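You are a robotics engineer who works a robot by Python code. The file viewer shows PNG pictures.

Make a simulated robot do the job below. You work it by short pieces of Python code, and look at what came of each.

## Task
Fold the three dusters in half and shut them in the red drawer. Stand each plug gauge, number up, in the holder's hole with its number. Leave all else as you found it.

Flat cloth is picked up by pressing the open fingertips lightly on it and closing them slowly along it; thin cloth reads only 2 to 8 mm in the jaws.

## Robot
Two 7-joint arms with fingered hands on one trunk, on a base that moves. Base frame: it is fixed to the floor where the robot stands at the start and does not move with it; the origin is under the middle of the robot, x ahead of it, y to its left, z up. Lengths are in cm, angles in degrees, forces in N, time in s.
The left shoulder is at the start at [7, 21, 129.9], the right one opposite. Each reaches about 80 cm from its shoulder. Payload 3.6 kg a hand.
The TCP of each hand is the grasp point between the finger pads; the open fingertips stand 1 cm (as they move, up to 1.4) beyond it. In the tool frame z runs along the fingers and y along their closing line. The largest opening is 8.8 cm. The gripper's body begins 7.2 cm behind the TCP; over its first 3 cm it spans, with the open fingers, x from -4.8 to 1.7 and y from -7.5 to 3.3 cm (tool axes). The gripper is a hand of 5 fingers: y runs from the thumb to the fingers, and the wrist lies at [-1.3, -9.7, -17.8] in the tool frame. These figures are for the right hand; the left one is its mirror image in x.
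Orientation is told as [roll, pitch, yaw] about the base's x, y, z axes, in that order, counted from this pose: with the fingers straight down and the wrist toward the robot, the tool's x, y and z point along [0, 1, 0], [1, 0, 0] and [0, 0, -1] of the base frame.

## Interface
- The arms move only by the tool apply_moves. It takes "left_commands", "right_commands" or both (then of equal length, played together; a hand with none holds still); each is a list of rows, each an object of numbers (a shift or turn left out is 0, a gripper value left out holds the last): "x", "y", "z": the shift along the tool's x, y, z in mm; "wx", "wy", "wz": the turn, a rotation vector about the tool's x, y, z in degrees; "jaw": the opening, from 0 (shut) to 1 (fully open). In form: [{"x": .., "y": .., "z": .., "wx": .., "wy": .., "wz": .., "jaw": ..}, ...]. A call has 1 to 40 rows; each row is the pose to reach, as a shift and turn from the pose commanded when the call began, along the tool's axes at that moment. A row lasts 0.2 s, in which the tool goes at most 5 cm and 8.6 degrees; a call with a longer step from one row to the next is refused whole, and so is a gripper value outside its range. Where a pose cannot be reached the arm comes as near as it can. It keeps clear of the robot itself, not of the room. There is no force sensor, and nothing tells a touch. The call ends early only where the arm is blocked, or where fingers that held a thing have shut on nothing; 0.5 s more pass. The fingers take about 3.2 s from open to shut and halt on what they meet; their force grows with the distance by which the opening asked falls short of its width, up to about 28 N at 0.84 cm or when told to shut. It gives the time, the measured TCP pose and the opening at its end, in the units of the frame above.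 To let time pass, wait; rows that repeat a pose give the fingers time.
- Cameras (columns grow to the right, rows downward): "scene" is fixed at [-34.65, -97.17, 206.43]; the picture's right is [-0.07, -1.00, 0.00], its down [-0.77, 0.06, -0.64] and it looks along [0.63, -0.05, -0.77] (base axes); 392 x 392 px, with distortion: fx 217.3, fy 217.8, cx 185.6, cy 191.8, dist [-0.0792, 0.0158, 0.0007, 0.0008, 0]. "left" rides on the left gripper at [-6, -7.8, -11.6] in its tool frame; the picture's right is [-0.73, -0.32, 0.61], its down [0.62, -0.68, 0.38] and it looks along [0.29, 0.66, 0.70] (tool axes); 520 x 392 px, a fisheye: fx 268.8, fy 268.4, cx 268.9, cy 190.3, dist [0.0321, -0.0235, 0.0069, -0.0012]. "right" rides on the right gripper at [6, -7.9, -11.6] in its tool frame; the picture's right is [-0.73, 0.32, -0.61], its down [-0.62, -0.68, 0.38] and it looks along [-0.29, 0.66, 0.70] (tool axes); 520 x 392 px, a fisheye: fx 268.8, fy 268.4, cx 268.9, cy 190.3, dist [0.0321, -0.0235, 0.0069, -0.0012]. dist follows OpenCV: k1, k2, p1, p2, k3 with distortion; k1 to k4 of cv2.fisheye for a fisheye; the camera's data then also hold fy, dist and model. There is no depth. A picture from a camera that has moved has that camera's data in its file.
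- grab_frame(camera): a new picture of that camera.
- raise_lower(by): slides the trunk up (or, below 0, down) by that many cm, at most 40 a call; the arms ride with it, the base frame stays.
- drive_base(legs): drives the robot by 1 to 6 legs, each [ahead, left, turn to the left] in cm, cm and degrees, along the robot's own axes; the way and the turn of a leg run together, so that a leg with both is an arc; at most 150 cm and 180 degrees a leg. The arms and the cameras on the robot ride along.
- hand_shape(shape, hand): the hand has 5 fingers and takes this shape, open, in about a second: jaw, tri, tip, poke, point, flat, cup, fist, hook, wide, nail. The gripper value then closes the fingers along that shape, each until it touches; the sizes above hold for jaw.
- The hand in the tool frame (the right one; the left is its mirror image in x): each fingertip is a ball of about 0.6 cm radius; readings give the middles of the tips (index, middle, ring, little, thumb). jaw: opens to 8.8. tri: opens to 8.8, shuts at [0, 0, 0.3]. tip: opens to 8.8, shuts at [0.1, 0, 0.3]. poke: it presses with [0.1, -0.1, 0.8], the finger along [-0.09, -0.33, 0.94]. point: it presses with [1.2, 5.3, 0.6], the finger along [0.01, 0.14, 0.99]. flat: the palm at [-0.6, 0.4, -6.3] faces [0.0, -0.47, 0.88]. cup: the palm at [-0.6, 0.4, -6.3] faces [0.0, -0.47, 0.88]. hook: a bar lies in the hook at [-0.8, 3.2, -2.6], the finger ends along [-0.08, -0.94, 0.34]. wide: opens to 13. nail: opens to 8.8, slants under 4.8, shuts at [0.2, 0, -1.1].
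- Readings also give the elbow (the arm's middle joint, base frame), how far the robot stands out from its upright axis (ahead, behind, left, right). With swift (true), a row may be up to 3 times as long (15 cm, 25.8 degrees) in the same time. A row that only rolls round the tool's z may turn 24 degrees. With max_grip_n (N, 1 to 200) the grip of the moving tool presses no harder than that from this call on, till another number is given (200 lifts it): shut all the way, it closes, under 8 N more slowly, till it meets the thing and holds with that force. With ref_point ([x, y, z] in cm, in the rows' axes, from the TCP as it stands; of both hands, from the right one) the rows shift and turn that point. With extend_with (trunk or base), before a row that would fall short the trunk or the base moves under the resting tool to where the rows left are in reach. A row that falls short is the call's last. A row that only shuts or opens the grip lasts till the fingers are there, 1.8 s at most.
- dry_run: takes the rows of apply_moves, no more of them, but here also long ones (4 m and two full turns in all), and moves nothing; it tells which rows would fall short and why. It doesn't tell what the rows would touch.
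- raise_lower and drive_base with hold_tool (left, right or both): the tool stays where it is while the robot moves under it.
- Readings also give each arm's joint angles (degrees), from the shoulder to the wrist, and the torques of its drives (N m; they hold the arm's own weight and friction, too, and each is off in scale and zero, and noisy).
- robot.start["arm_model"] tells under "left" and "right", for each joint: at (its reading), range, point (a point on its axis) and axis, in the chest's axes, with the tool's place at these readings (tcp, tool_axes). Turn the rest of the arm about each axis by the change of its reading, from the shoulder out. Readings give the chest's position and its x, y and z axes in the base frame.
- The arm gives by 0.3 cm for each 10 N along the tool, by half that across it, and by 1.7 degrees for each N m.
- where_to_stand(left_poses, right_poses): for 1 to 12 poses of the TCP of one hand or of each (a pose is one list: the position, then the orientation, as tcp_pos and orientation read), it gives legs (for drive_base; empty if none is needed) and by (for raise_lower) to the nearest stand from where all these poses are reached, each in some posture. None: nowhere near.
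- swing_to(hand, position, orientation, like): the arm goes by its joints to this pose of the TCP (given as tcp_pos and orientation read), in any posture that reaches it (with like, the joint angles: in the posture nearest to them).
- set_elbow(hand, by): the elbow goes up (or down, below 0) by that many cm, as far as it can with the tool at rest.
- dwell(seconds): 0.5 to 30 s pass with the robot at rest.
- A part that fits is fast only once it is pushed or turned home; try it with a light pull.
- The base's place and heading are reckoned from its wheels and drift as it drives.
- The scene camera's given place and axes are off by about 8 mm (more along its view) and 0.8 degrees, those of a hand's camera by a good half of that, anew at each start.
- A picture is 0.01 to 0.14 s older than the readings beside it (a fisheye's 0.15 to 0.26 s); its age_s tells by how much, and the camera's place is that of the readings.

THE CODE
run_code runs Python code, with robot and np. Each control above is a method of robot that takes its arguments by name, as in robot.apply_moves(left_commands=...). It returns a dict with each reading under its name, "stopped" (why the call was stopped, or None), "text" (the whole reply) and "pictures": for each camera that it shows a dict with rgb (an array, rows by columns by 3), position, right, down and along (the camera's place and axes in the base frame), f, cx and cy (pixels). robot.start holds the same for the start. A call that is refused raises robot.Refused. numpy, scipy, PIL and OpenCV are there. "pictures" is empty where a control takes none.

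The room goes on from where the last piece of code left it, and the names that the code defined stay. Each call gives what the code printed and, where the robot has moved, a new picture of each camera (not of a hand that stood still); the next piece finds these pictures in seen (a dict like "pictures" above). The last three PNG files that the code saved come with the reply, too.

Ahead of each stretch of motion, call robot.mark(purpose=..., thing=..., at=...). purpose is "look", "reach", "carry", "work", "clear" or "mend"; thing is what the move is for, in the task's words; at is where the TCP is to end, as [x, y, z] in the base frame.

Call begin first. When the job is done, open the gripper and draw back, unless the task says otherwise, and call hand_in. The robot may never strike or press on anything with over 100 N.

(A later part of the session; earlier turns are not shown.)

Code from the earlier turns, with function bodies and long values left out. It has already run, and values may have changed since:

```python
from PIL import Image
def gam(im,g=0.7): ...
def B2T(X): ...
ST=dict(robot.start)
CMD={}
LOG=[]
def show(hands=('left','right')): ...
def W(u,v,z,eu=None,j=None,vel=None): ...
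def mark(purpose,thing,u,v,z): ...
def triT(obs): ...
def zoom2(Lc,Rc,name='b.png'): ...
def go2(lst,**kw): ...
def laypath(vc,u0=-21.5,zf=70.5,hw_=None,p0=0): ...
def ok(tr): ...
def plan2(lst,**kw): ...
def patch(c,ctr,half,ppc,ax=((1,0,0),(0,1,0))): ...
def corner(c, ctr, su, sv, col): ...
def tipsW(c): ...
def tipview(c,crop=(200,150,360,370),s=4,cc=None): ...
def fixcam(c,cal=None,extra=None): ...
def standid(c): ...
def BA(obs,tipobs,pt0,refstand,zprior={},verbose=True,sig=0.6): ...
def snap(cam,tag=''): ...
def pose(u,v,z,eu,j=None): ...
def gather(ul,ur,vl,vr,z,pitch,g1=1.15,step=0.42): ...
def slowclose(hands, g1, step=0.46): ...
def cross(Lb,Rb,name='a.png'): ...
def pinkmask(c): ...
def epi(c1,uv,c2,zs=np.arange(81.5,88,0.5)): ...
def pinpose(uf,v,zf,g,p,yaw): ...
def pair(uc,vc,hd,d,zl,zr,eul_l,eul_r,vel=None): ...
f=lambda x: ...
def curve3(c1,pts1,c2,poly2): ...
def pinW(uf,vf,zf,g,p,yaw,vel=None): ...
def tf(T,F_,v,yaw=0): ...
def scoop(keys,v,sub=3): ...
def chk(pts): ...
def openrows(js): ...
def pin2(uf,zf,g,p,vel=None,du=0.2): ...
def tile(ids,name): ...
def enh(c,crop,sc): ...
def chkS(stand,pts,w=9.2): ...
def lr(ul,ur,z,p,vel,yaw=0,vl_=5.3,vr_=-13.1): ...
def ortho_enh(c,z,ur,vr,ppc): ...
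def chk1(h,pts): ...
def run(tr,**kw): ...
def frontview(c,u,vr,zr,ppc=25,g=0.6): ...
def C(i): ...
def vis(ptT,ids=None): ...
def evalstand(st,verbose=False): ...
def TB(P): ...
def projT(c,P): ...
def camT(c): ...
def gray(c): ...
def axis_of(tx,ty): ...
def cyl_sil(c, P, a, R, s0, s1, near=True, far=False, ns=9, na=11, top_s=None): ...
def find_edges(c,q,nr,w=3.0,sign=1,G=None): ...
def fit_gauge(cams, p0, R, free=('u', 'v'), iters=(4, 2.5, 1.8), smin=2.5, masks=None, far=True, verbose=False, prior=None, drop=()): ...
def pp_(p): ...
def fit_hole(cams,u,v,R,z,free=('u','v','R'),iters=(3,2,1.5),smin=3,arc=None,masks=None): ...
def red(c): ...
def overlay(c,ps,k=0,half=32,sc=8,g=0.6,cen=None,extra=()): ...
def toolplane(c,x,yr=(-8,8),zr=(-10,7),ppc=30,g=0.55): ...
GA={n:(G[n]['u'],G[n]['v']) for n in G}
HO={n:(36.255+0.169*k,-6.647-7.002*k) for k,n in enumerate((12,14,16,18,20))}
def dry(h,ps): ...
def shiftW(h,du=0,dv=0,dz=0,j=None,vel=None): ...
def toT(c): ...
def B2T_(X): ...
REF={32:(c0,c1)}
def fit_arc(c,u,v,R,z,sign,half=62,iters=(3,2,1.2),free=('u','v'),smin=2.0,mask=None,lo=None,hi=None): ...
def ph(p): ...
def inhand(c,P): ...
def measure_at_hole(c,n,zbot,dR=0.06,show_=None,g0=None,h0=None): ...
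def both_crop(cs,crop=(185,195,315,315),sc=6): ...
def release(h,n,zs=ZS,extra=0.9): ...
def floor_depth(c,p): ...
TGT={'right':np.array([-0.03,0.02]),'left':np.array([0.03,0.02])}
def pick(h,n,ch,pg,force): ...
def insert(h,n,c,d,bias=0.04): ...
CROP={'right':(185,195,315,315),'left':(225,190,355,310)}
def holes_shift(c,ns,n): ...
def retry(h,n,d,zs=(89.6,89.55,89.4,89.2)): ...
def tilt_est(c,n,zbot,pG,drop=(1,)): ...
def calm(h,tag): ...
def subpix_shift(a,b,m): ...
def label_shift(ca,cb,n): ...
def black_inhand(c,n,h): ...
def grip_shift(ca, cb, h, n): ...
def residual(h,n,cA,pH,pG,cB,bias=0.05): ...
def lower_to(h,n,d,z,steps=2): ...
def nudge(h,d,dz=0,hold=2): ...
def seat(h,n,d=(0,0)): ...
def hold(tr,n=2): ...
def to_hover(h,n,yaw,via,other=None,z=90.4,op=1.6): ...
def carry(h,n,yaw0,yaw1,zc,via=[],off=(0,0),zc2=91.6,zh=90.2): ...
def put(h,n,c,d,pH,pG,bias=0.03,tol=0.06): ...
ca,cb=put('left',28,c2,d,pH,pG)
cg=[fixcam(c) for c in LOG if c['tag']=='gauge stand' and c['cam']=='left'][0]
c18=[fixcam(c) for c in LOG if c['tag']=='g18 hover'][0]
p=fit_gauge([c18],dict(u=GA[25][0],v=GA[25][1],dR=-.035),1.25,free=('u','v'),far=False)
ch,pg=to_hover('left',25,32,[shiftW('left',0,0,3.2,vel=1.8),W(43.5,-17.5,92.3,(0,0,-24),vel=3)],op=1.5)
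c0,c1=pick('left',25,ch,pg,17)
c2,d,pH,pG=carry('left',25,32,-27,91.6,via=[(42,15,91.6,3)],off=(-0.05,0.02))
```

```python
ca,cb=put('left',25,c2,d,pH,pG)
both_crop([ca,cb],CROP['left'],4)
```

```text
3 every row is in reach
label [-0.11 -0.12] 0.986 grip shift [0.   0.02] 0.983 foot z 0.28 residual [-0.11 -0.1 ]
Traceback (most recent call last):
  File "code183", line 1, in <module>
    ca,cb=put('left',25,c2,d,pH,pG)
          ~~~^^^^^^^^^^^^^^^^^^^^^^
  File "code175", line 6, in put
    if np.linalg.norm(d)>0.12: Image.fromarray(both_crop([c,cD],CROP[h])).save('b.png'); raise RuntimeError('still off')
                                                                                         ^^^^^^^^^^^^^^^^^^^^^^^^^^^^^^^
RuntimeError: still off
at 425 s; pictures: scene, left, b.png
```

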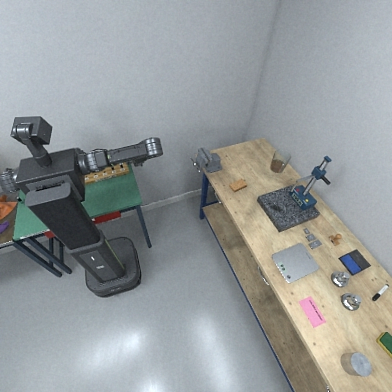

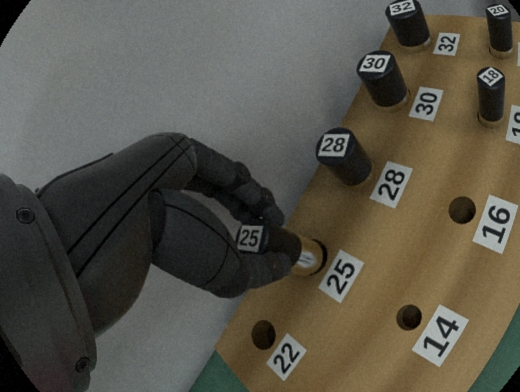

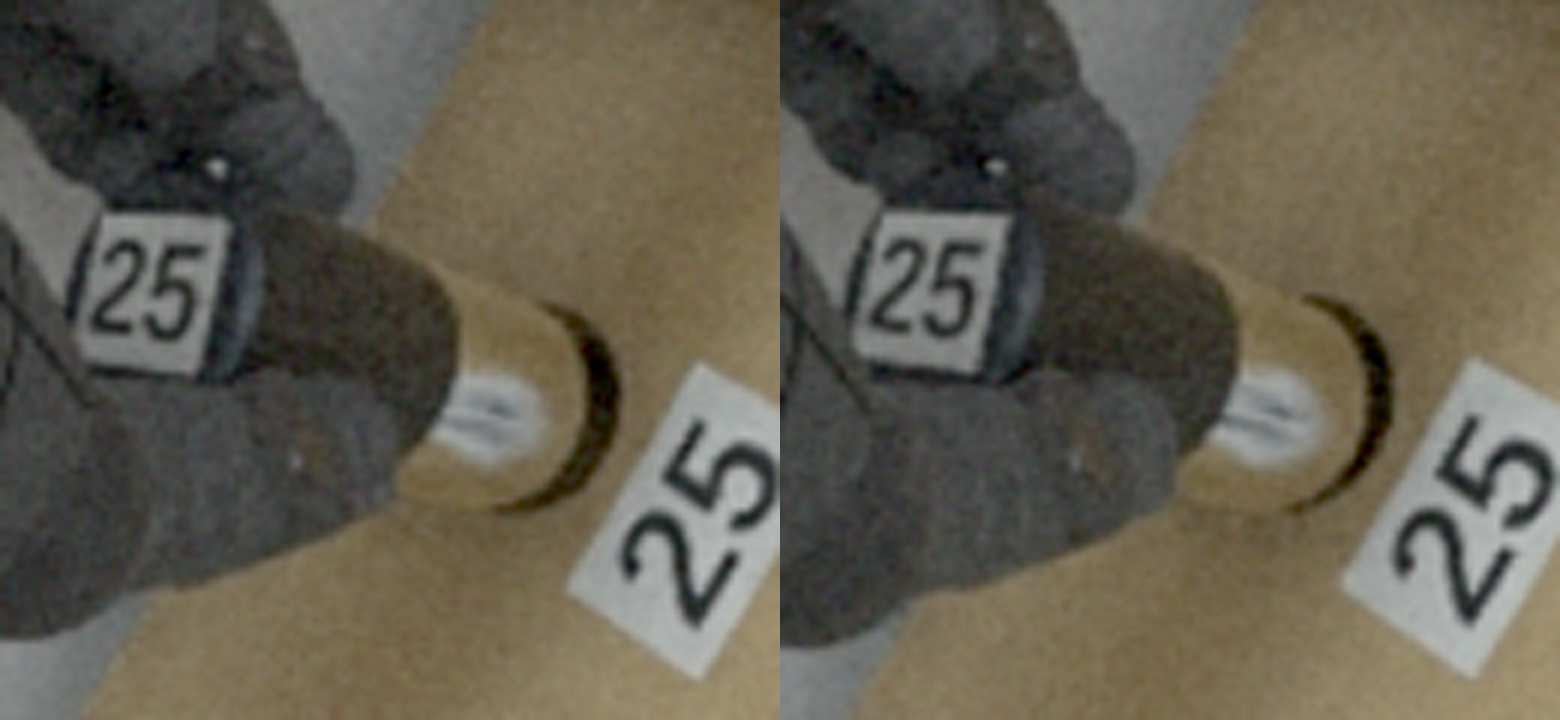

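```python
import inspect
cD=snap('left','g25 rim2'); show(['left'])
print(toT(c2)[0].round(2),toT(cD)[0].round(2),B2T_(CMD['left'][0]).round(2))
d=residual('left',25,c2,pH,pG,cD,bias=0.03)
zbot=81.95+toT(cD)[0][2]-toT(REF[25][1])[0][2]; print(zbot)
d2,pH2,pG2=measure_at_hole(cD,25,zbot,show_='a.png')
print(c2.get('age_s'),cD.get('age_s'))
```

```text
left T [ 44.23 -13.47  89.92] eul [  0.1   0.  -27. ] err [-0.06  0.01 -0.  ] gap 1.5 q [60.6, 7.4, -90.4, 74.5, 31.6, -54.3, 56.8] tq [15.57, -2.2, 6.41, 2.51, -0.39, 0.51, 0.0]
base T [-10.07  -3.3 ] -1.0 chest z 129.97 t 425.1
[ 44.29 -13.38  90.22] [ 44.23 -13.47  89.92] [ 44.29 -13.48  89.92]
label [-0.11 -0.12] 0.986 grip shift [0.   0.02] 0.985 foot z 0.28 residual [-0.11 -0.1 ]
84.99999999999999
hole u=44.457 v=-13.445 R=1.310 z=84.720 rms=0.121 n=36 | foot u=44.552 v=-13.302 R=1.250 z=85.000 rms=0.136 n=32 | corr [-0.09 -0.14] | inhand [0.29 0.21 4.92]
0.191 0.193
at 425 s; pictures: a.png
```

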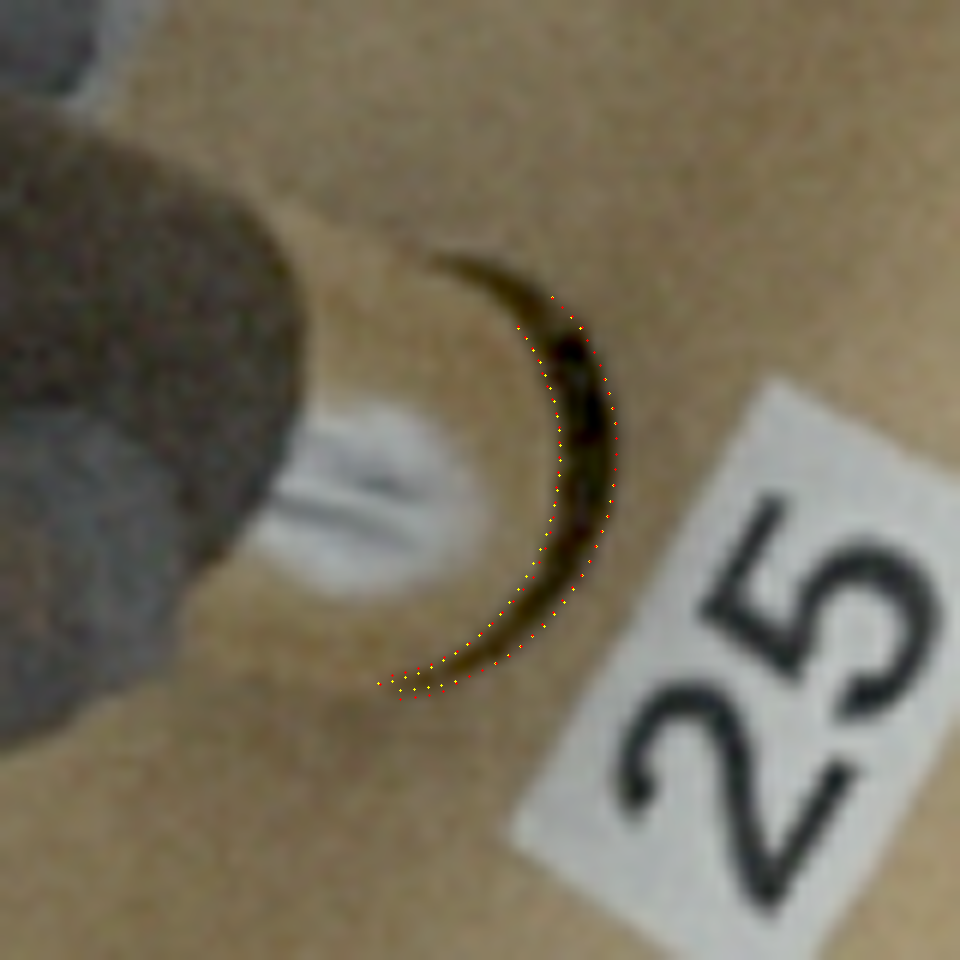

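```python
nudge('left',np.array([-0.09,-0.115]),0,2)
cE=snap('left','g25 rim3'); show(['left'])
d=residual('left',25,cD,pH2,pG2,cE,bias=0.03)
zbot=81.95+toT(cE)[0][2]-toT(REF[25][1])[0][2]
d3,pH3,pG3=measure_at_hole(cE,25,zbot,show_='a.png')
```

```text
3 every row is in reach
left T [ 44.17 -13.56  89.91] eul [  0.1   0.  -27. ] err [-0.03  0.03 -0.01] gap 1.47 q [60.6, 7.3, -90.4, 74.5, 31.5, -54.4, 56.9] tq [15.55, -2.78, 6.39, 2.11, -0.29, 0.51, -0.04]
base T [-10.07  -3.3 ] -1.0 chest z 129.97 t 426.1
label [0.11 0.07] 0.987 grip shift [-0.06 -0.04] 0.967 foot z 0.27 residual [0.16 0.06]
hole u=44.485 v=-13.415 R=1.310 z=84.720 rms=0.134 n=33 | foot u=44.486 v=-13.417 R=1.250 z=84.990 rms=0.142 n=32 | corr [-0.  0.] | inhand [0.26 0.21 4.92]
at 426 s; pictures: scene, a.png
```

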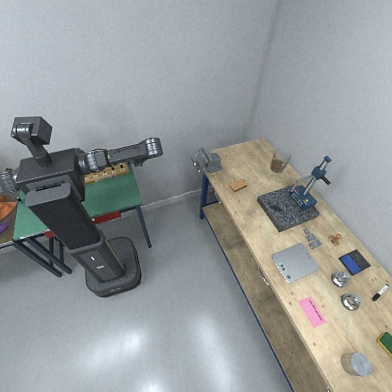

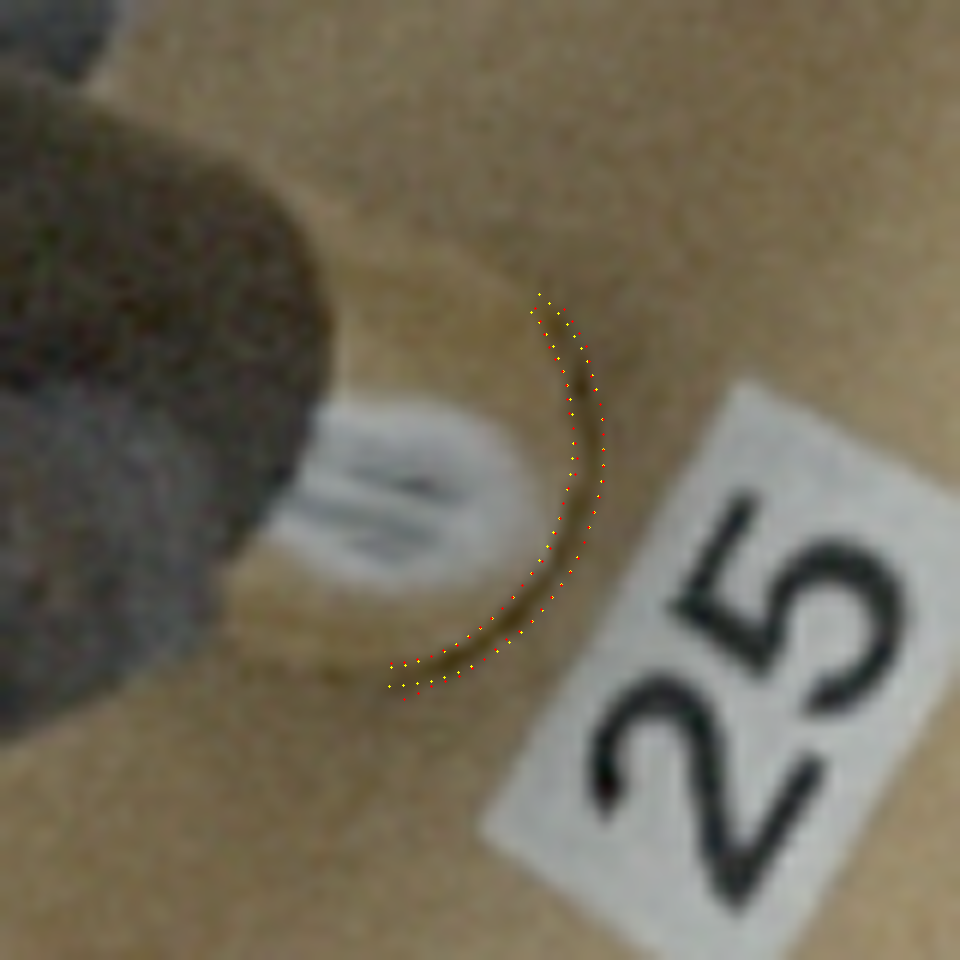

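```python
cF=snap('left','g25 rim4')
d=residual('left',25,cD,pH2,pG2,cF,bias=0.03)
d=residual('left',25,c2,pH,pG,cF,bias=0.03)
Image.fromarray(both_crop([c2,cD,cF],CROP['left'],4)).save('b.png')
print(CROP['left'])
```

```text
label [0.11 0.07] 0.988 grip shift [-0.06 -0.04] 0.968 foot z 0.27 residual [0.16 0.06]
label [-0.01 -0.05] 0.987 grip shift [-0.06 -0.02] 0.958 foot z 0.27 residual [0.12 0.09]
(225, 190, 355, 310)
at 426 s; pictures: b.png
```

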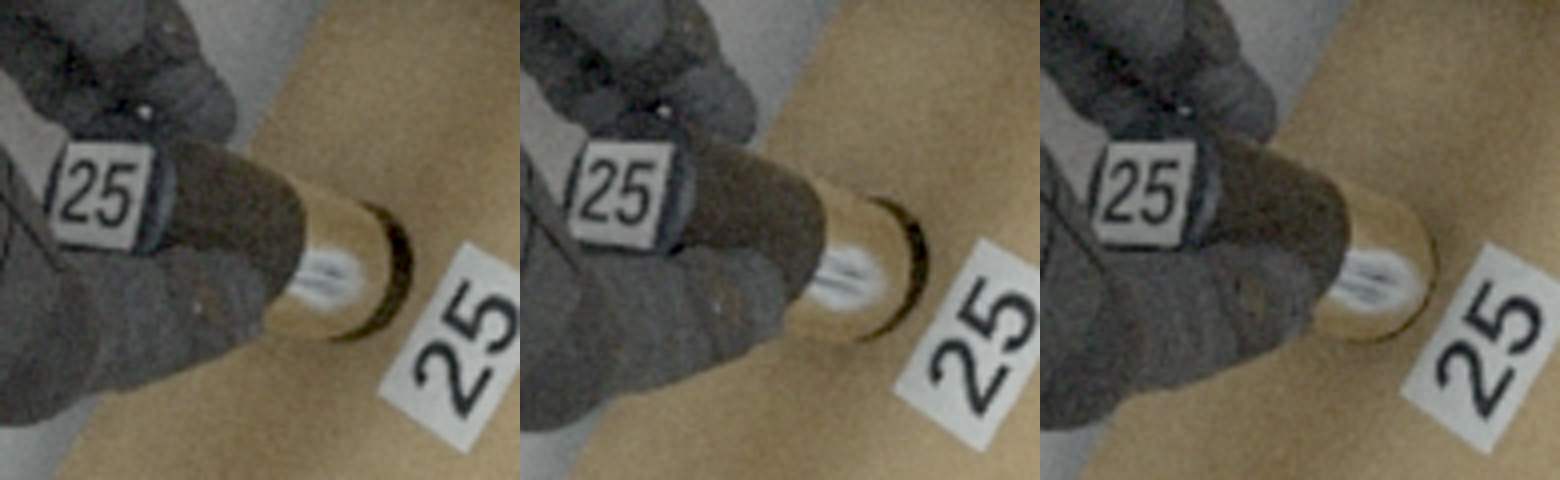

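```python
nudge('left',np.array([0.08,0.05]),0,2)
cG=snap('left','g25 rim5'); show(['left'])
d=residual('left',25,cD,pH2,pG2,cG,bias=0.03)
d=residual('left',25,c2,pH,pG,cG,bias=0.03)
zbot=81.95+toT(cG)[0][2]-toT(REF[25][1])[0][2]
d3,pH3,pG3=measure_at_hole(cG,25,zbot)
Image.fromarray(both_crop([cD,cF,cG],CROP['left'],4)).save('b.png')
```

```text
3 every row is in reach
left T [ 44.23 -13.54  89.93] eul [  0.1   0.  -27. ] err [-0.05  0.01  0.01] gap 1.47 q [60.6, 7.3, -90.3, 74.5, 31.6, -54.4, 56.7] tq [16.37, -1.98, 6.48, 2.2, -0.33, 0.43, -0.01]
base T [-10.07  -3.3 ] -1.0 chest z 129.97 t 426.8
label [0.1  0.06] 0.986 grip shift [-0.06 -0.04] 0.969 foot z 0.29 residual [0.1  0.02]
label [-0.01 -0.06] 0.986 grip shift [-0.06 -0.02] 0.958 foot z 0.29 residual [0.06 0.06]
hole u=44.529 v=-13.396 R=1.310 z=84.720 rms=0.136 n=36 | foot u=44.522 v=-13.403 R=1.250 z=85.010 rms=0.233 n=32 | corr [0.01 0.01] | inhand [0.24 0.2  4.92]
at 427 s; pictures: scene, b.png
```

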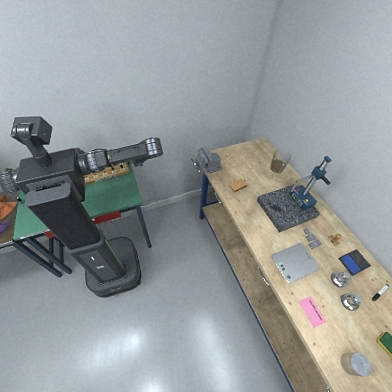

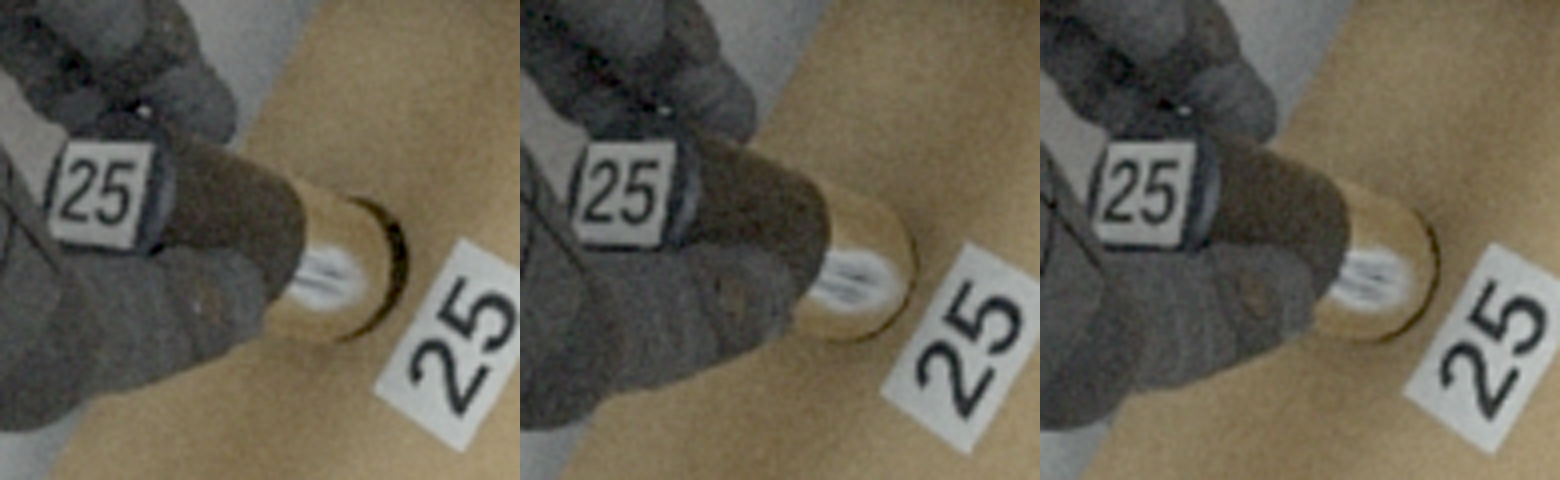

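```python
ca,cb=seat('left',25,np.array([0.045,0.025]))
```

```text
3 every row is in reach
z err 0.01 0.08 [15.21, -2.03, 6.13, 2.26, -0.32, 0.5, 0.03] [ 44.26 -13.55  89.36]
4 every row is in reach
left T [ 44.23 -13.59  87.65] eul [  0.1  -0.1 -27. ] err [-0.1  -0.07  0.17] gap 1.47 q [59.1, 5.9, -92.1, 70.2, 30.4, -50.8, 57.4] tq [13.85, -1.79, 4.81, 1.03, -0.02, -0.01, -0.08]
base T [-10.07  -3.3 ] -1.0 chest z 130.05 t 429.2
at 429 s; pictures: scene, left, b.png
```

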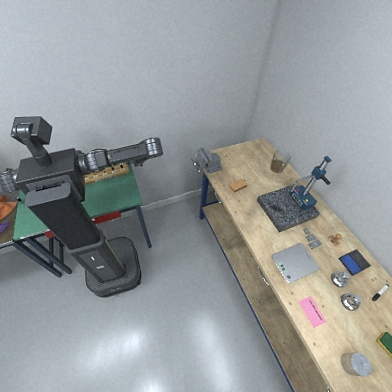

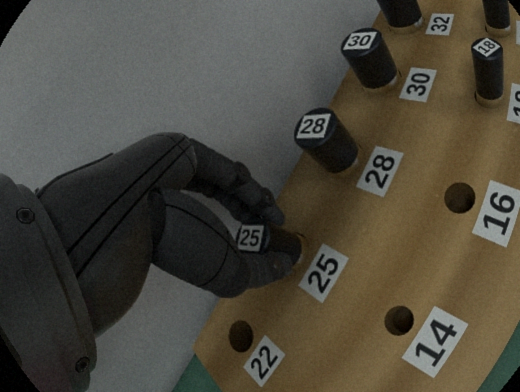

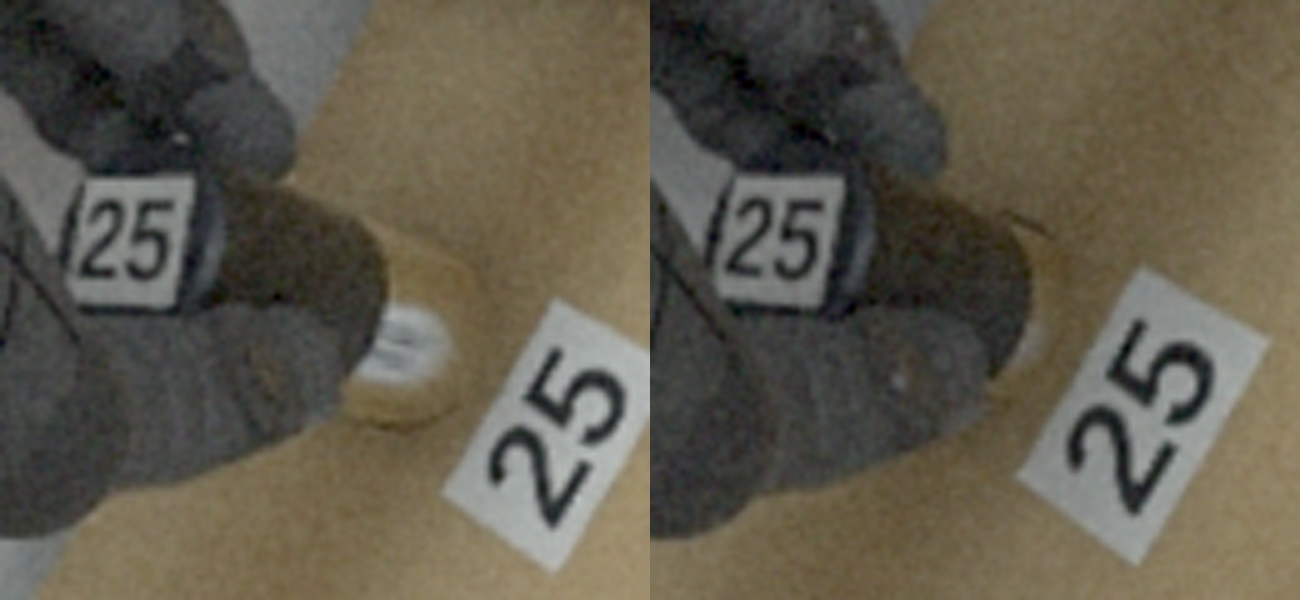

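```python
mark('clear','plug gauge 25',*HO[25],91.5); release('left',25,zs=87.55,extra=0.8)
ch,pg=to_hover('left',22,20,[shiftW('left',0,0,3.2,vel=1.8),W(43.6,-11.5,92.3,(0,0,-24),vel=3),W(36,15,93.5,(0,0,-2))],op=1.5)
```

```text
21 every row is in reach
left T [28.97 42.11 90.49] eul [-0.1 -0.1 20.2] err [-0.08  0.01  0.09] gap 3.55 q [40.7, 90.8, -86.2, 112.0, 15.9, -34.9, 92.1] tq [5.12, 7.35, 5.12, 0.36, -0.21, -0.09, 0.0]
base T [-10.07  -3.3 ] -1.0 chest z 130.13 t 436.2
u=28.885 v=42.092 zb=84.750 L=3.200 dR=-0.026 tx=0.000 ty=0.000 rms=0.187 n=38 inhand [ 0.03 -0.09  5.74] [[-0.62, 2.42, 0.45], [0.73, 2.38, 0.37], [2.13, -0.59, -4.61], [3.01, -0.72, -5.2], [-0.07, -2.53, 0.2]]
at 436 s; pictures: scene, left, a.png
```

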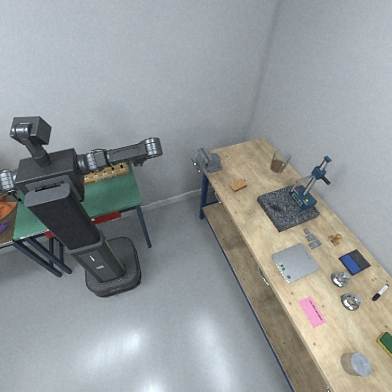

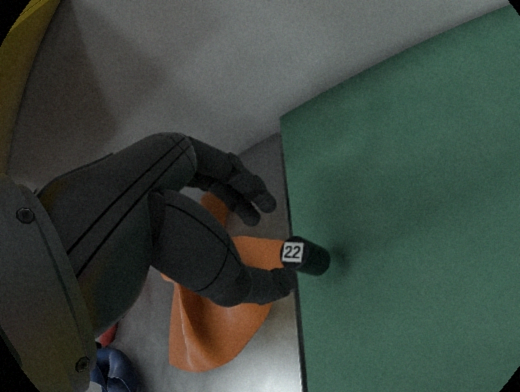

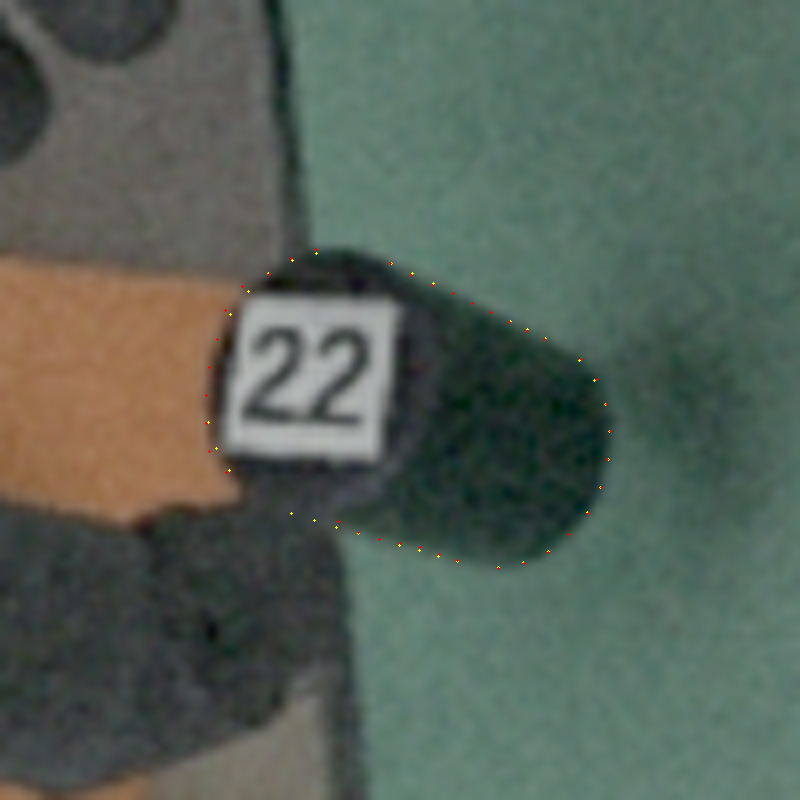

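```python
c0,c1=pick('left',22,ch,pg,15); c2,d,pH,pG=carry('left',22,20,-27,93.0,via=[(35.5,22,94.3,1),(39.2,10,94.2,-12)],off=(-0.1,-0.08))
Image.fromarray(both_crop([c0,c1,c2],CROP['left'],4)).save('b.png')
```

```text
3 every row is in reach
gap 1.6 [[-0.69, 1.02, 0.21], [0.68, 1.23, 0.31]] [-0.09, -1.5, 0.2] [28.75 41.89 86.85]
21 every row is in reach
left T [44.05 -6.47 90.22] eul [  0.2  -0.1 -26.7] err [-0.05  0.02  0.02] gap 1.41 q [60.4, 19.8, -90.0, 85.7, 31.5, -53.6, 56.1] tq [15.93, -0.69, 6.7, 2.46, -0.26, 0.4, -0.04]
base T [-10.07  -3.3 ] -1.0 chest z 130.04 t 444.3
hole u=44.376 v=-6.264 R=1.160 z=84.720 rms=0.150 n=36 | foot u=44.445 v=-6.172 R=1.100 z=85.320 rms=0.168 n=15 | corr [-0.07 -0.09] | inhand [0.43 0.21 4.9 ]
at 444 s; pictures: scene, left, a.png, b.png
```

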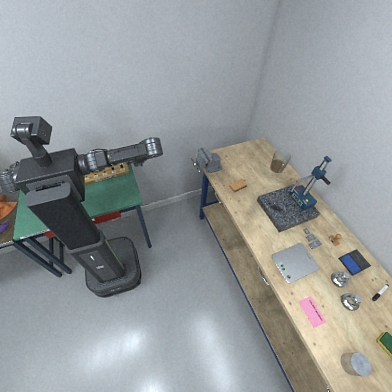

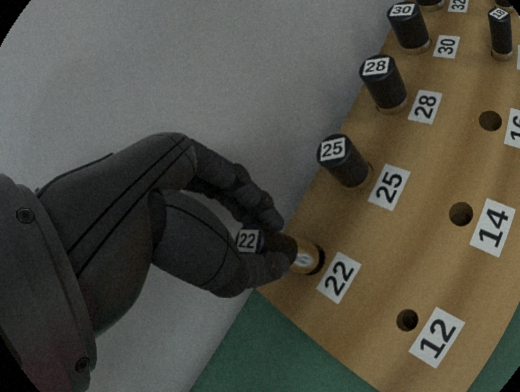

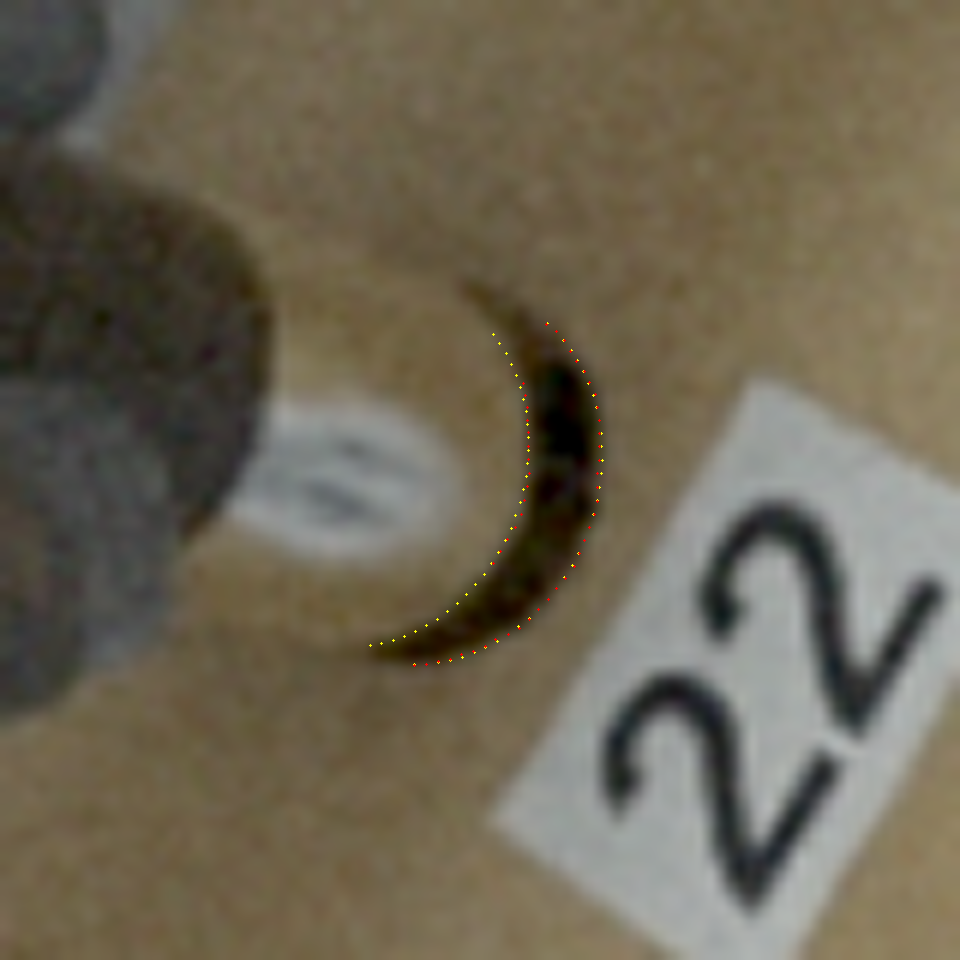

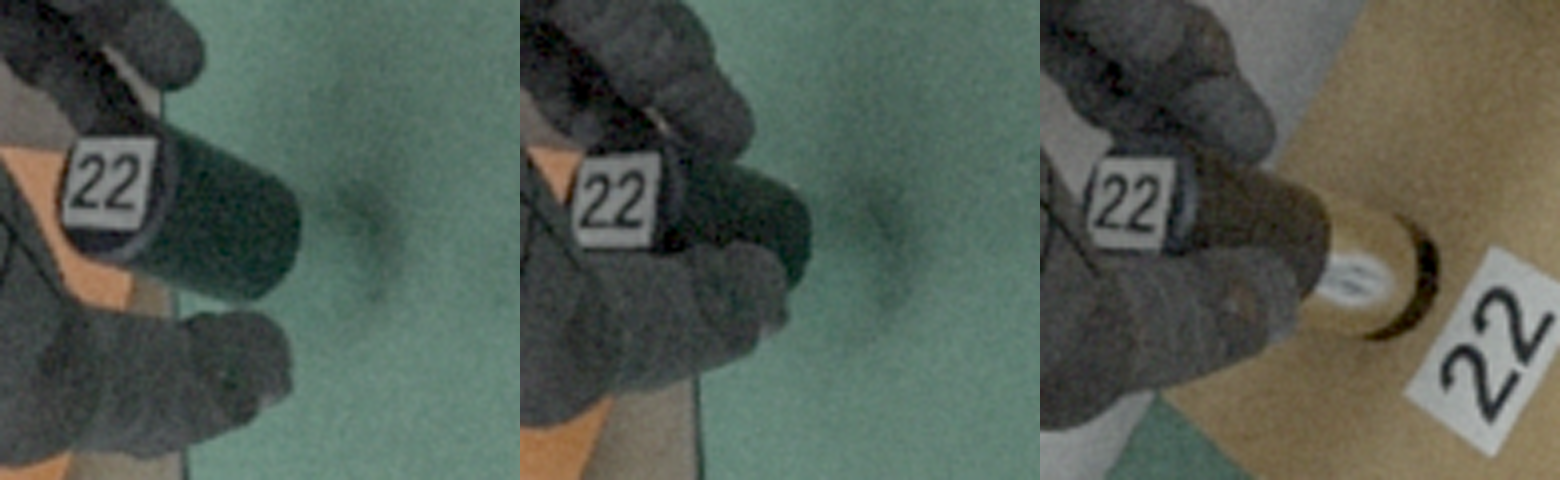

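```python
c2=snap('left','g22 over hole b'); zbot=81.95+toT(c2)[0][2]-toT(REF[22][1])[0][2]
d,pH,pG=measure_at_hole(c2,22,zbot,show_='a.png',g0=(44.42,-6.2),h0=(44.37,-6.26))
d,pH,pG=measure_at_hole(c2,22,zbot,show_='a.png',g0=(pG['u'],pG['v']),h0=(pH['u'],pH['v']))
```

```text
hole u=44.374 v=-6.264 R=1.160 z=84.720 rms=0.148 n=36 | foot u=44.445 v=-6.194 R=1.100 z=85.320 rms=0.143 n=32 | corr [-0.07 -0.07] | inhand [0.41 0.22 4.9 ]
hole u=44.374 v=-6.264 R=1.160 z=84.720 rms=0.148 n=36 | foot u=44.446 v=-6.197 R=1.100 z=85.320 rms=0.137 n=32 | corr [-0.07 -0.07] | inhand [0.41 0.22 4.9 ]
at 444 s; pictures: a.png
```

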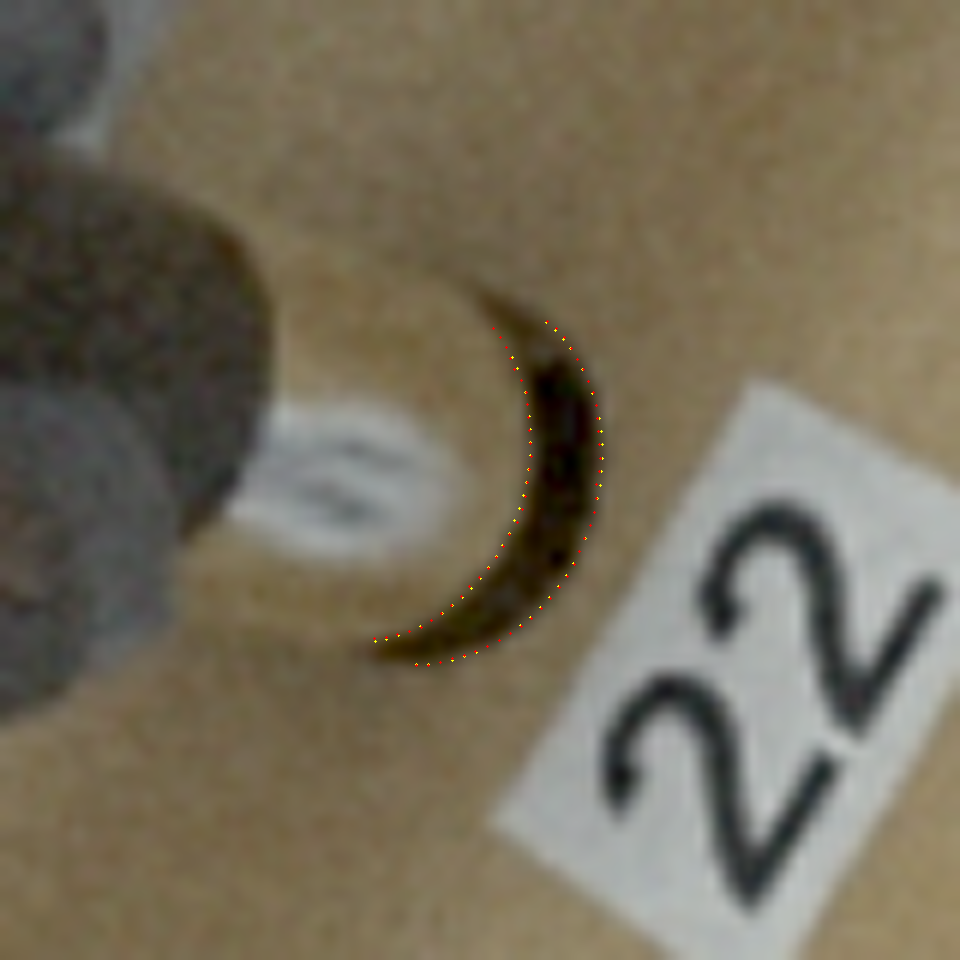

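```python
ca,cb=put('left',22,c2,d,pH,pG)
```

```text
3 every row is in reach
label [-0.   -0.21] 0.985 grip shift [-0.13 -0.04] 0.936 foot z 0.26 residual [ 0.1  -0.09]
Traceback (most recent call last):
  File "code193", line 1, in <module>
    ca,cb=put('left',22,c2,d,pH,pG)
          ~~~^^^^^^^^^^^^^^^^^^^^^^
  File "code175", line 6, in put
    if np.linalg.norm(d)>0.12: Image.fromarray(both_crop([c,cD],CROP[h])).save('b.png'); raise RuntimeError('still off')
                                                                                         ^^^^^^^^^^^^^^^^^^^^^^^^^^^^^^^
RuntimeError: still off
at 445 s; pictures: scene, left, b.png
```

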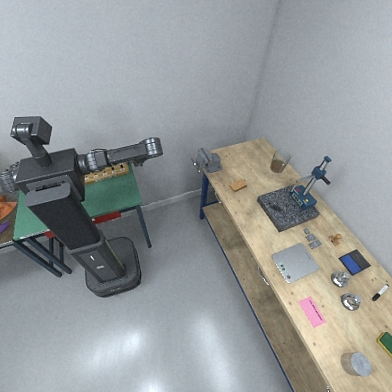

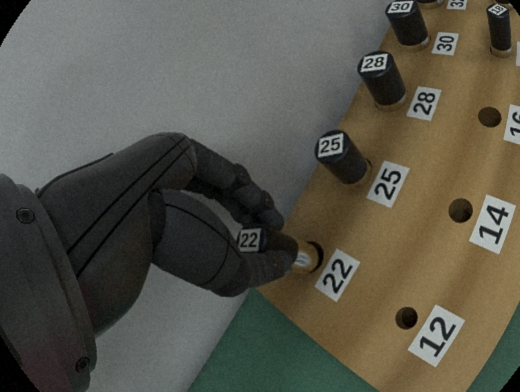

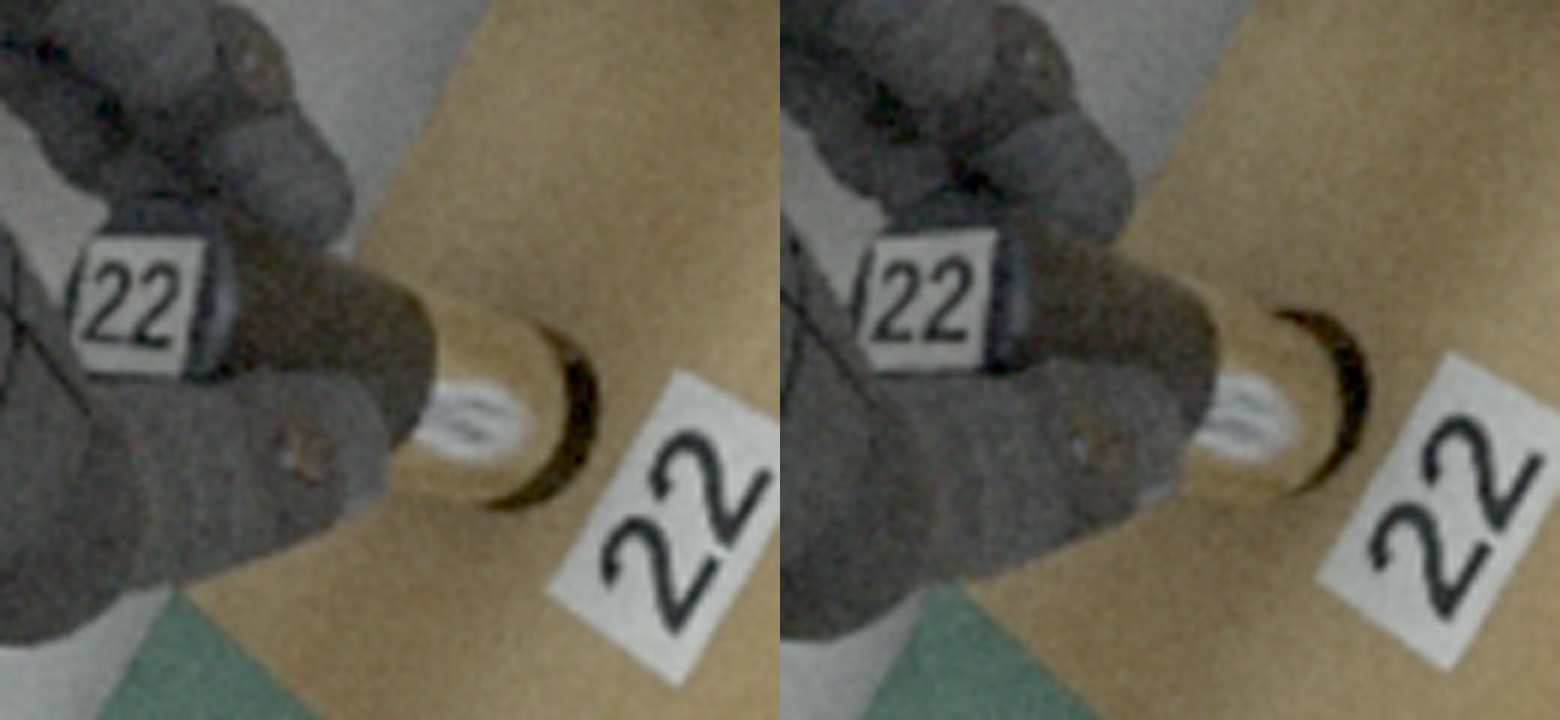

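```python
cD=snap('left','g22 rim2'); show(['left'])
zbot=81.95+toT(cD)[0][2]-toT(REF[22][1])[0][2]
d2,pH2,pG2=measure_at_hole(cD,22,zbot,g0=(44.4,-6.3),h0=(44.37,-6.45))
d2,pH2,pG2=measure_at_hole(cD,22,zbot,show_='a.png',g0=(pG2['u'],pG2['v']),h0=(pH2['u'],pH2['v']))
print(ST['left_fingertips'])
```

```text
left T [44.01 -6.55 89.88] eul [  0.2  -0.1 -26.7] err [-0.05  0.   -0.02] gap 1.38 q [60.0, 19.6, -90.1, 85.2, 31.2, -53.3, 56.1] tq [15.62, -1.44, 6.7, 1.94, -0.26, 0.42, -0.03]
base T [-10.07  -3.3 ] -1.0 chest z 130.04 t 445.3
hole u=44.346 v=-6.451 R=1.160 z=84.720 rms=0.153 n=35 | foot u=44.449 v=-6.227 R=1.100 z=84.980 rms=0.198 n=32 | corr [-0.1  -0.23] | inhand [0.47 0.24 4.9 ]
hole u=44.345 v=-6.449 R=1.160 z=84.720 rms=0.166 n=35 | foot u=44.452 v=-6.230 R=1.100 z=84.980 rms=0.198 n=32 | corr [-0.11 -0.22] | inhand [0.47 0.24 4.9 ]
[[-0.64, 0.91, 0.27], [0.61, 1.29, 0.3], [2.05, -0.38, -5.48], [3.2, -0.54, -5.94], [-0.02, -1.48, 0.16]]
at 445 s; pictures: a.png
```

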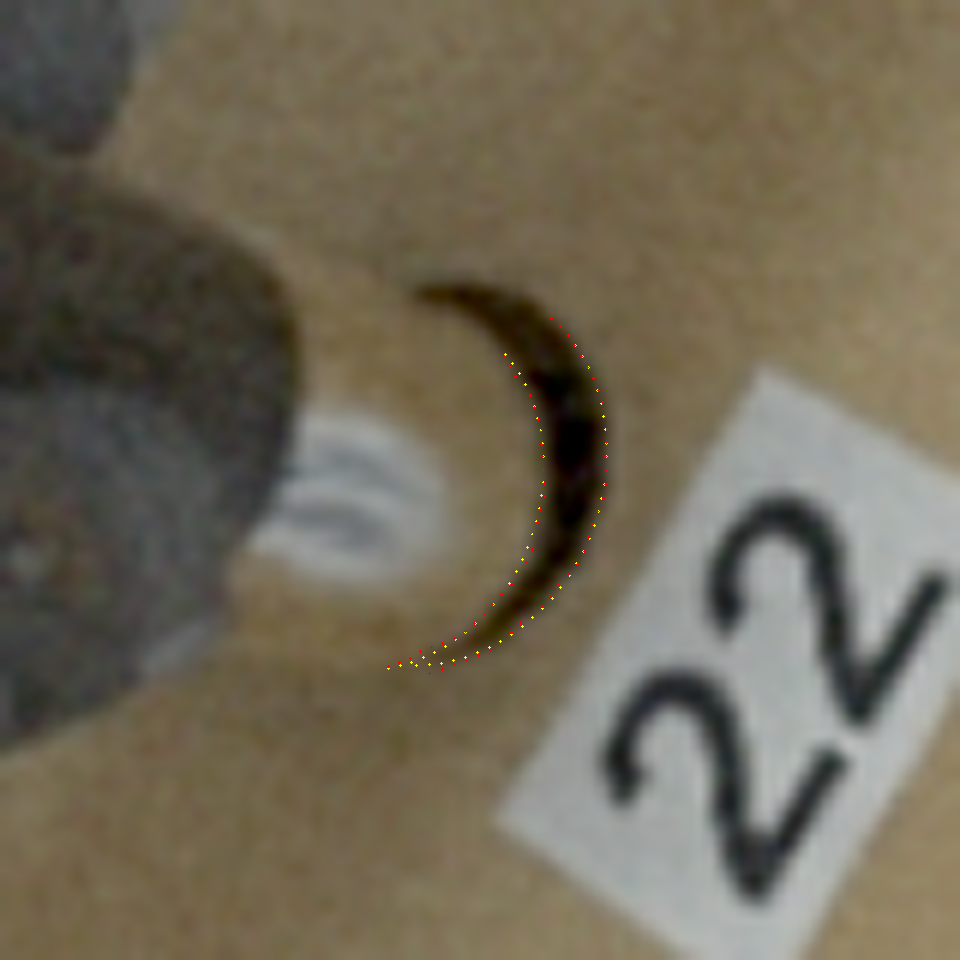

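```python
nudge('left',np.array([-0.05,-0.13]),0,2)
cE=snap('left','g22 rim3'); show(['left'])
d=residual('left',22,cD,pH2,pG2,cE,bias=0.03)
zbot=81.95+toT(cE)[0][2]-toT(REF[22][1])[0][2]
s,_=label_shift(cD,cE,22)
d3,pH3,pG3=measure_at_hole(cE,22,zbot,show_='a.png',g0=(pG2['u']-0.05,pG2['v']-0.13),h0=(pH2['u']+s[0],pH2['v']+s[1]))
Image.fromarray(both_crop([c2,cD,cE],CROP['left'],4)).save('b.png')
```

```text
3 every row is in reach
left T [43.97 -6.65 89.92] eul [  0.2  -0.1 -26.7] err [-0.04  0.04  0.02] gap 1.41 q [60.0, 19.5, -90.0, 85.3, 31.1, -53.5, 56.2] tq [15.69, -1.54, 6.7, 2.23, -0.33, 0.32, 0.02]
base T [-10.07  -3.3 ] -1.0 chest z 130.04 t 446.1
label [0.04 0.04] 0.985 grip shift [-0.01 -0.01] 0.99 foot z 0.3 residual [ 0.02 -0.07]
hole u=44.402 v=-6.407 R=1.160 z=84.720 rms=0.157 n=34 | foot u=44.428 v=-6.307 R=1.100 z=85.020 rms=0.204 n=32 | corr [-0.03 -0.1 ] | inhand [0.49 0.25 4.9 ]
at 446 s; pictures: scene, a.png, b.png
```

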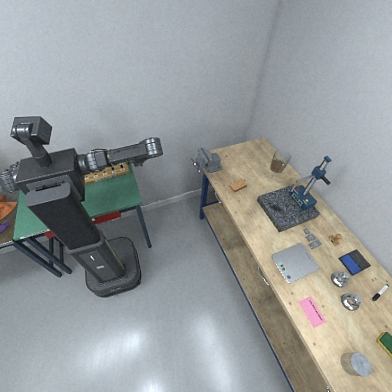

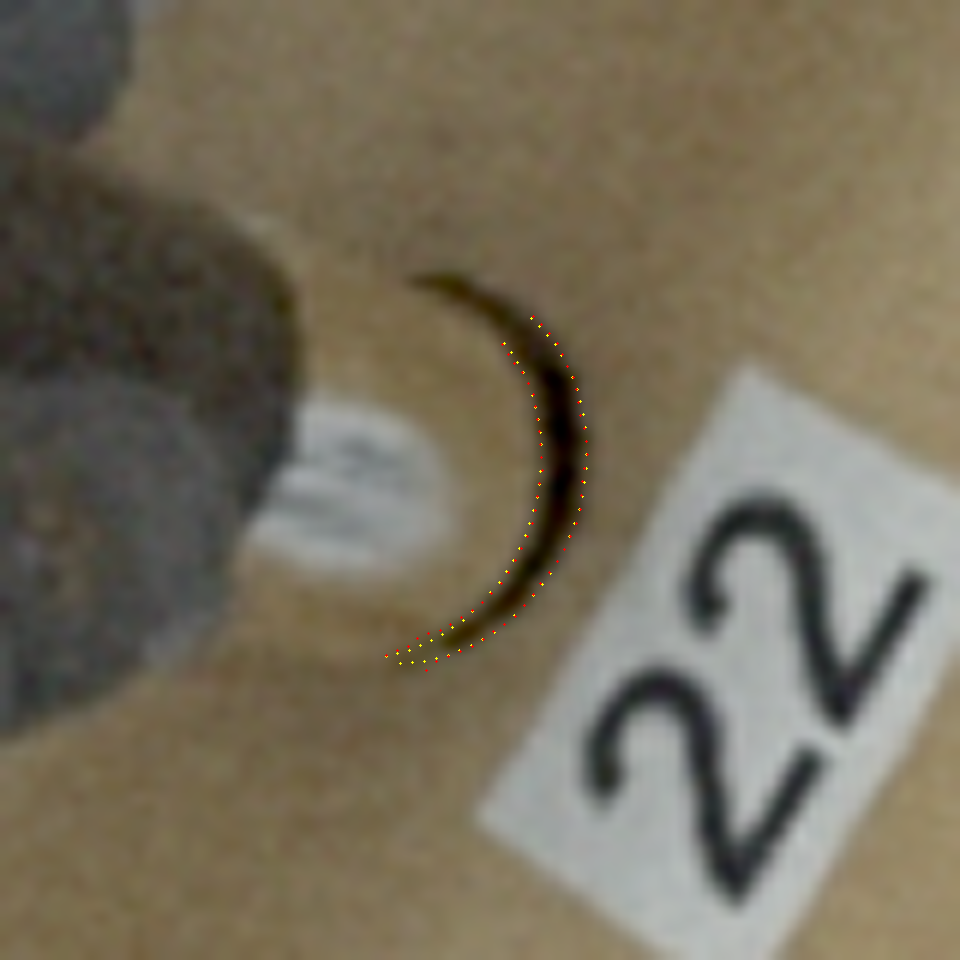

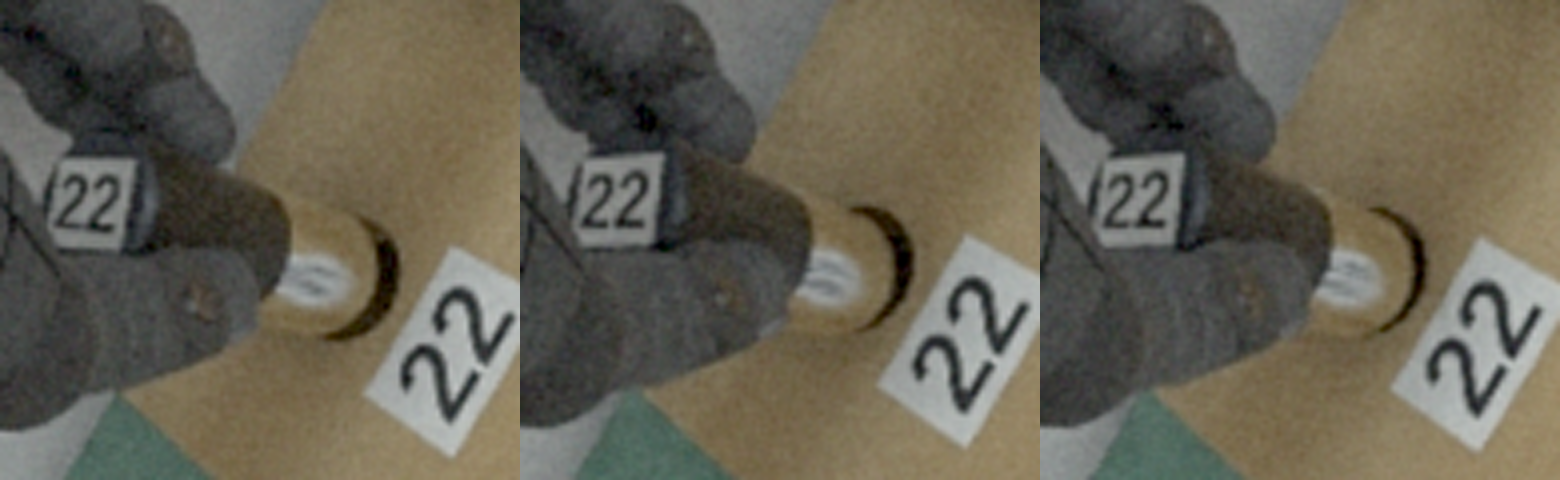

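```python
ca,cb=seat('left',22,np.array([0.01,-0.085]))
```

```text
3 every row is in reach
z err 0.02 0.03 [15.04, -1.51, 6.56, 2.01, -0.23, 0.47, -0.04] [43.94 -6.73 89.29]
4 every row is in reach
left T [43.98 -6.81 87.58] eul [  0.2  -0.2 -26.7] err [-0.04 -0.03  0.12] gap 1.41 q [58.8, 18.0, -91.9, 81.4, 29.6, -50.2, 57.3] tq [13.34, -1.16, 5.46, 1.54, -0.16, 0.24, -0.07]
base T [-10.07  -3.3 ] -1.0 chest z 130.0 t 448.5
at 448 s; pictures: scene, left, b.png
```

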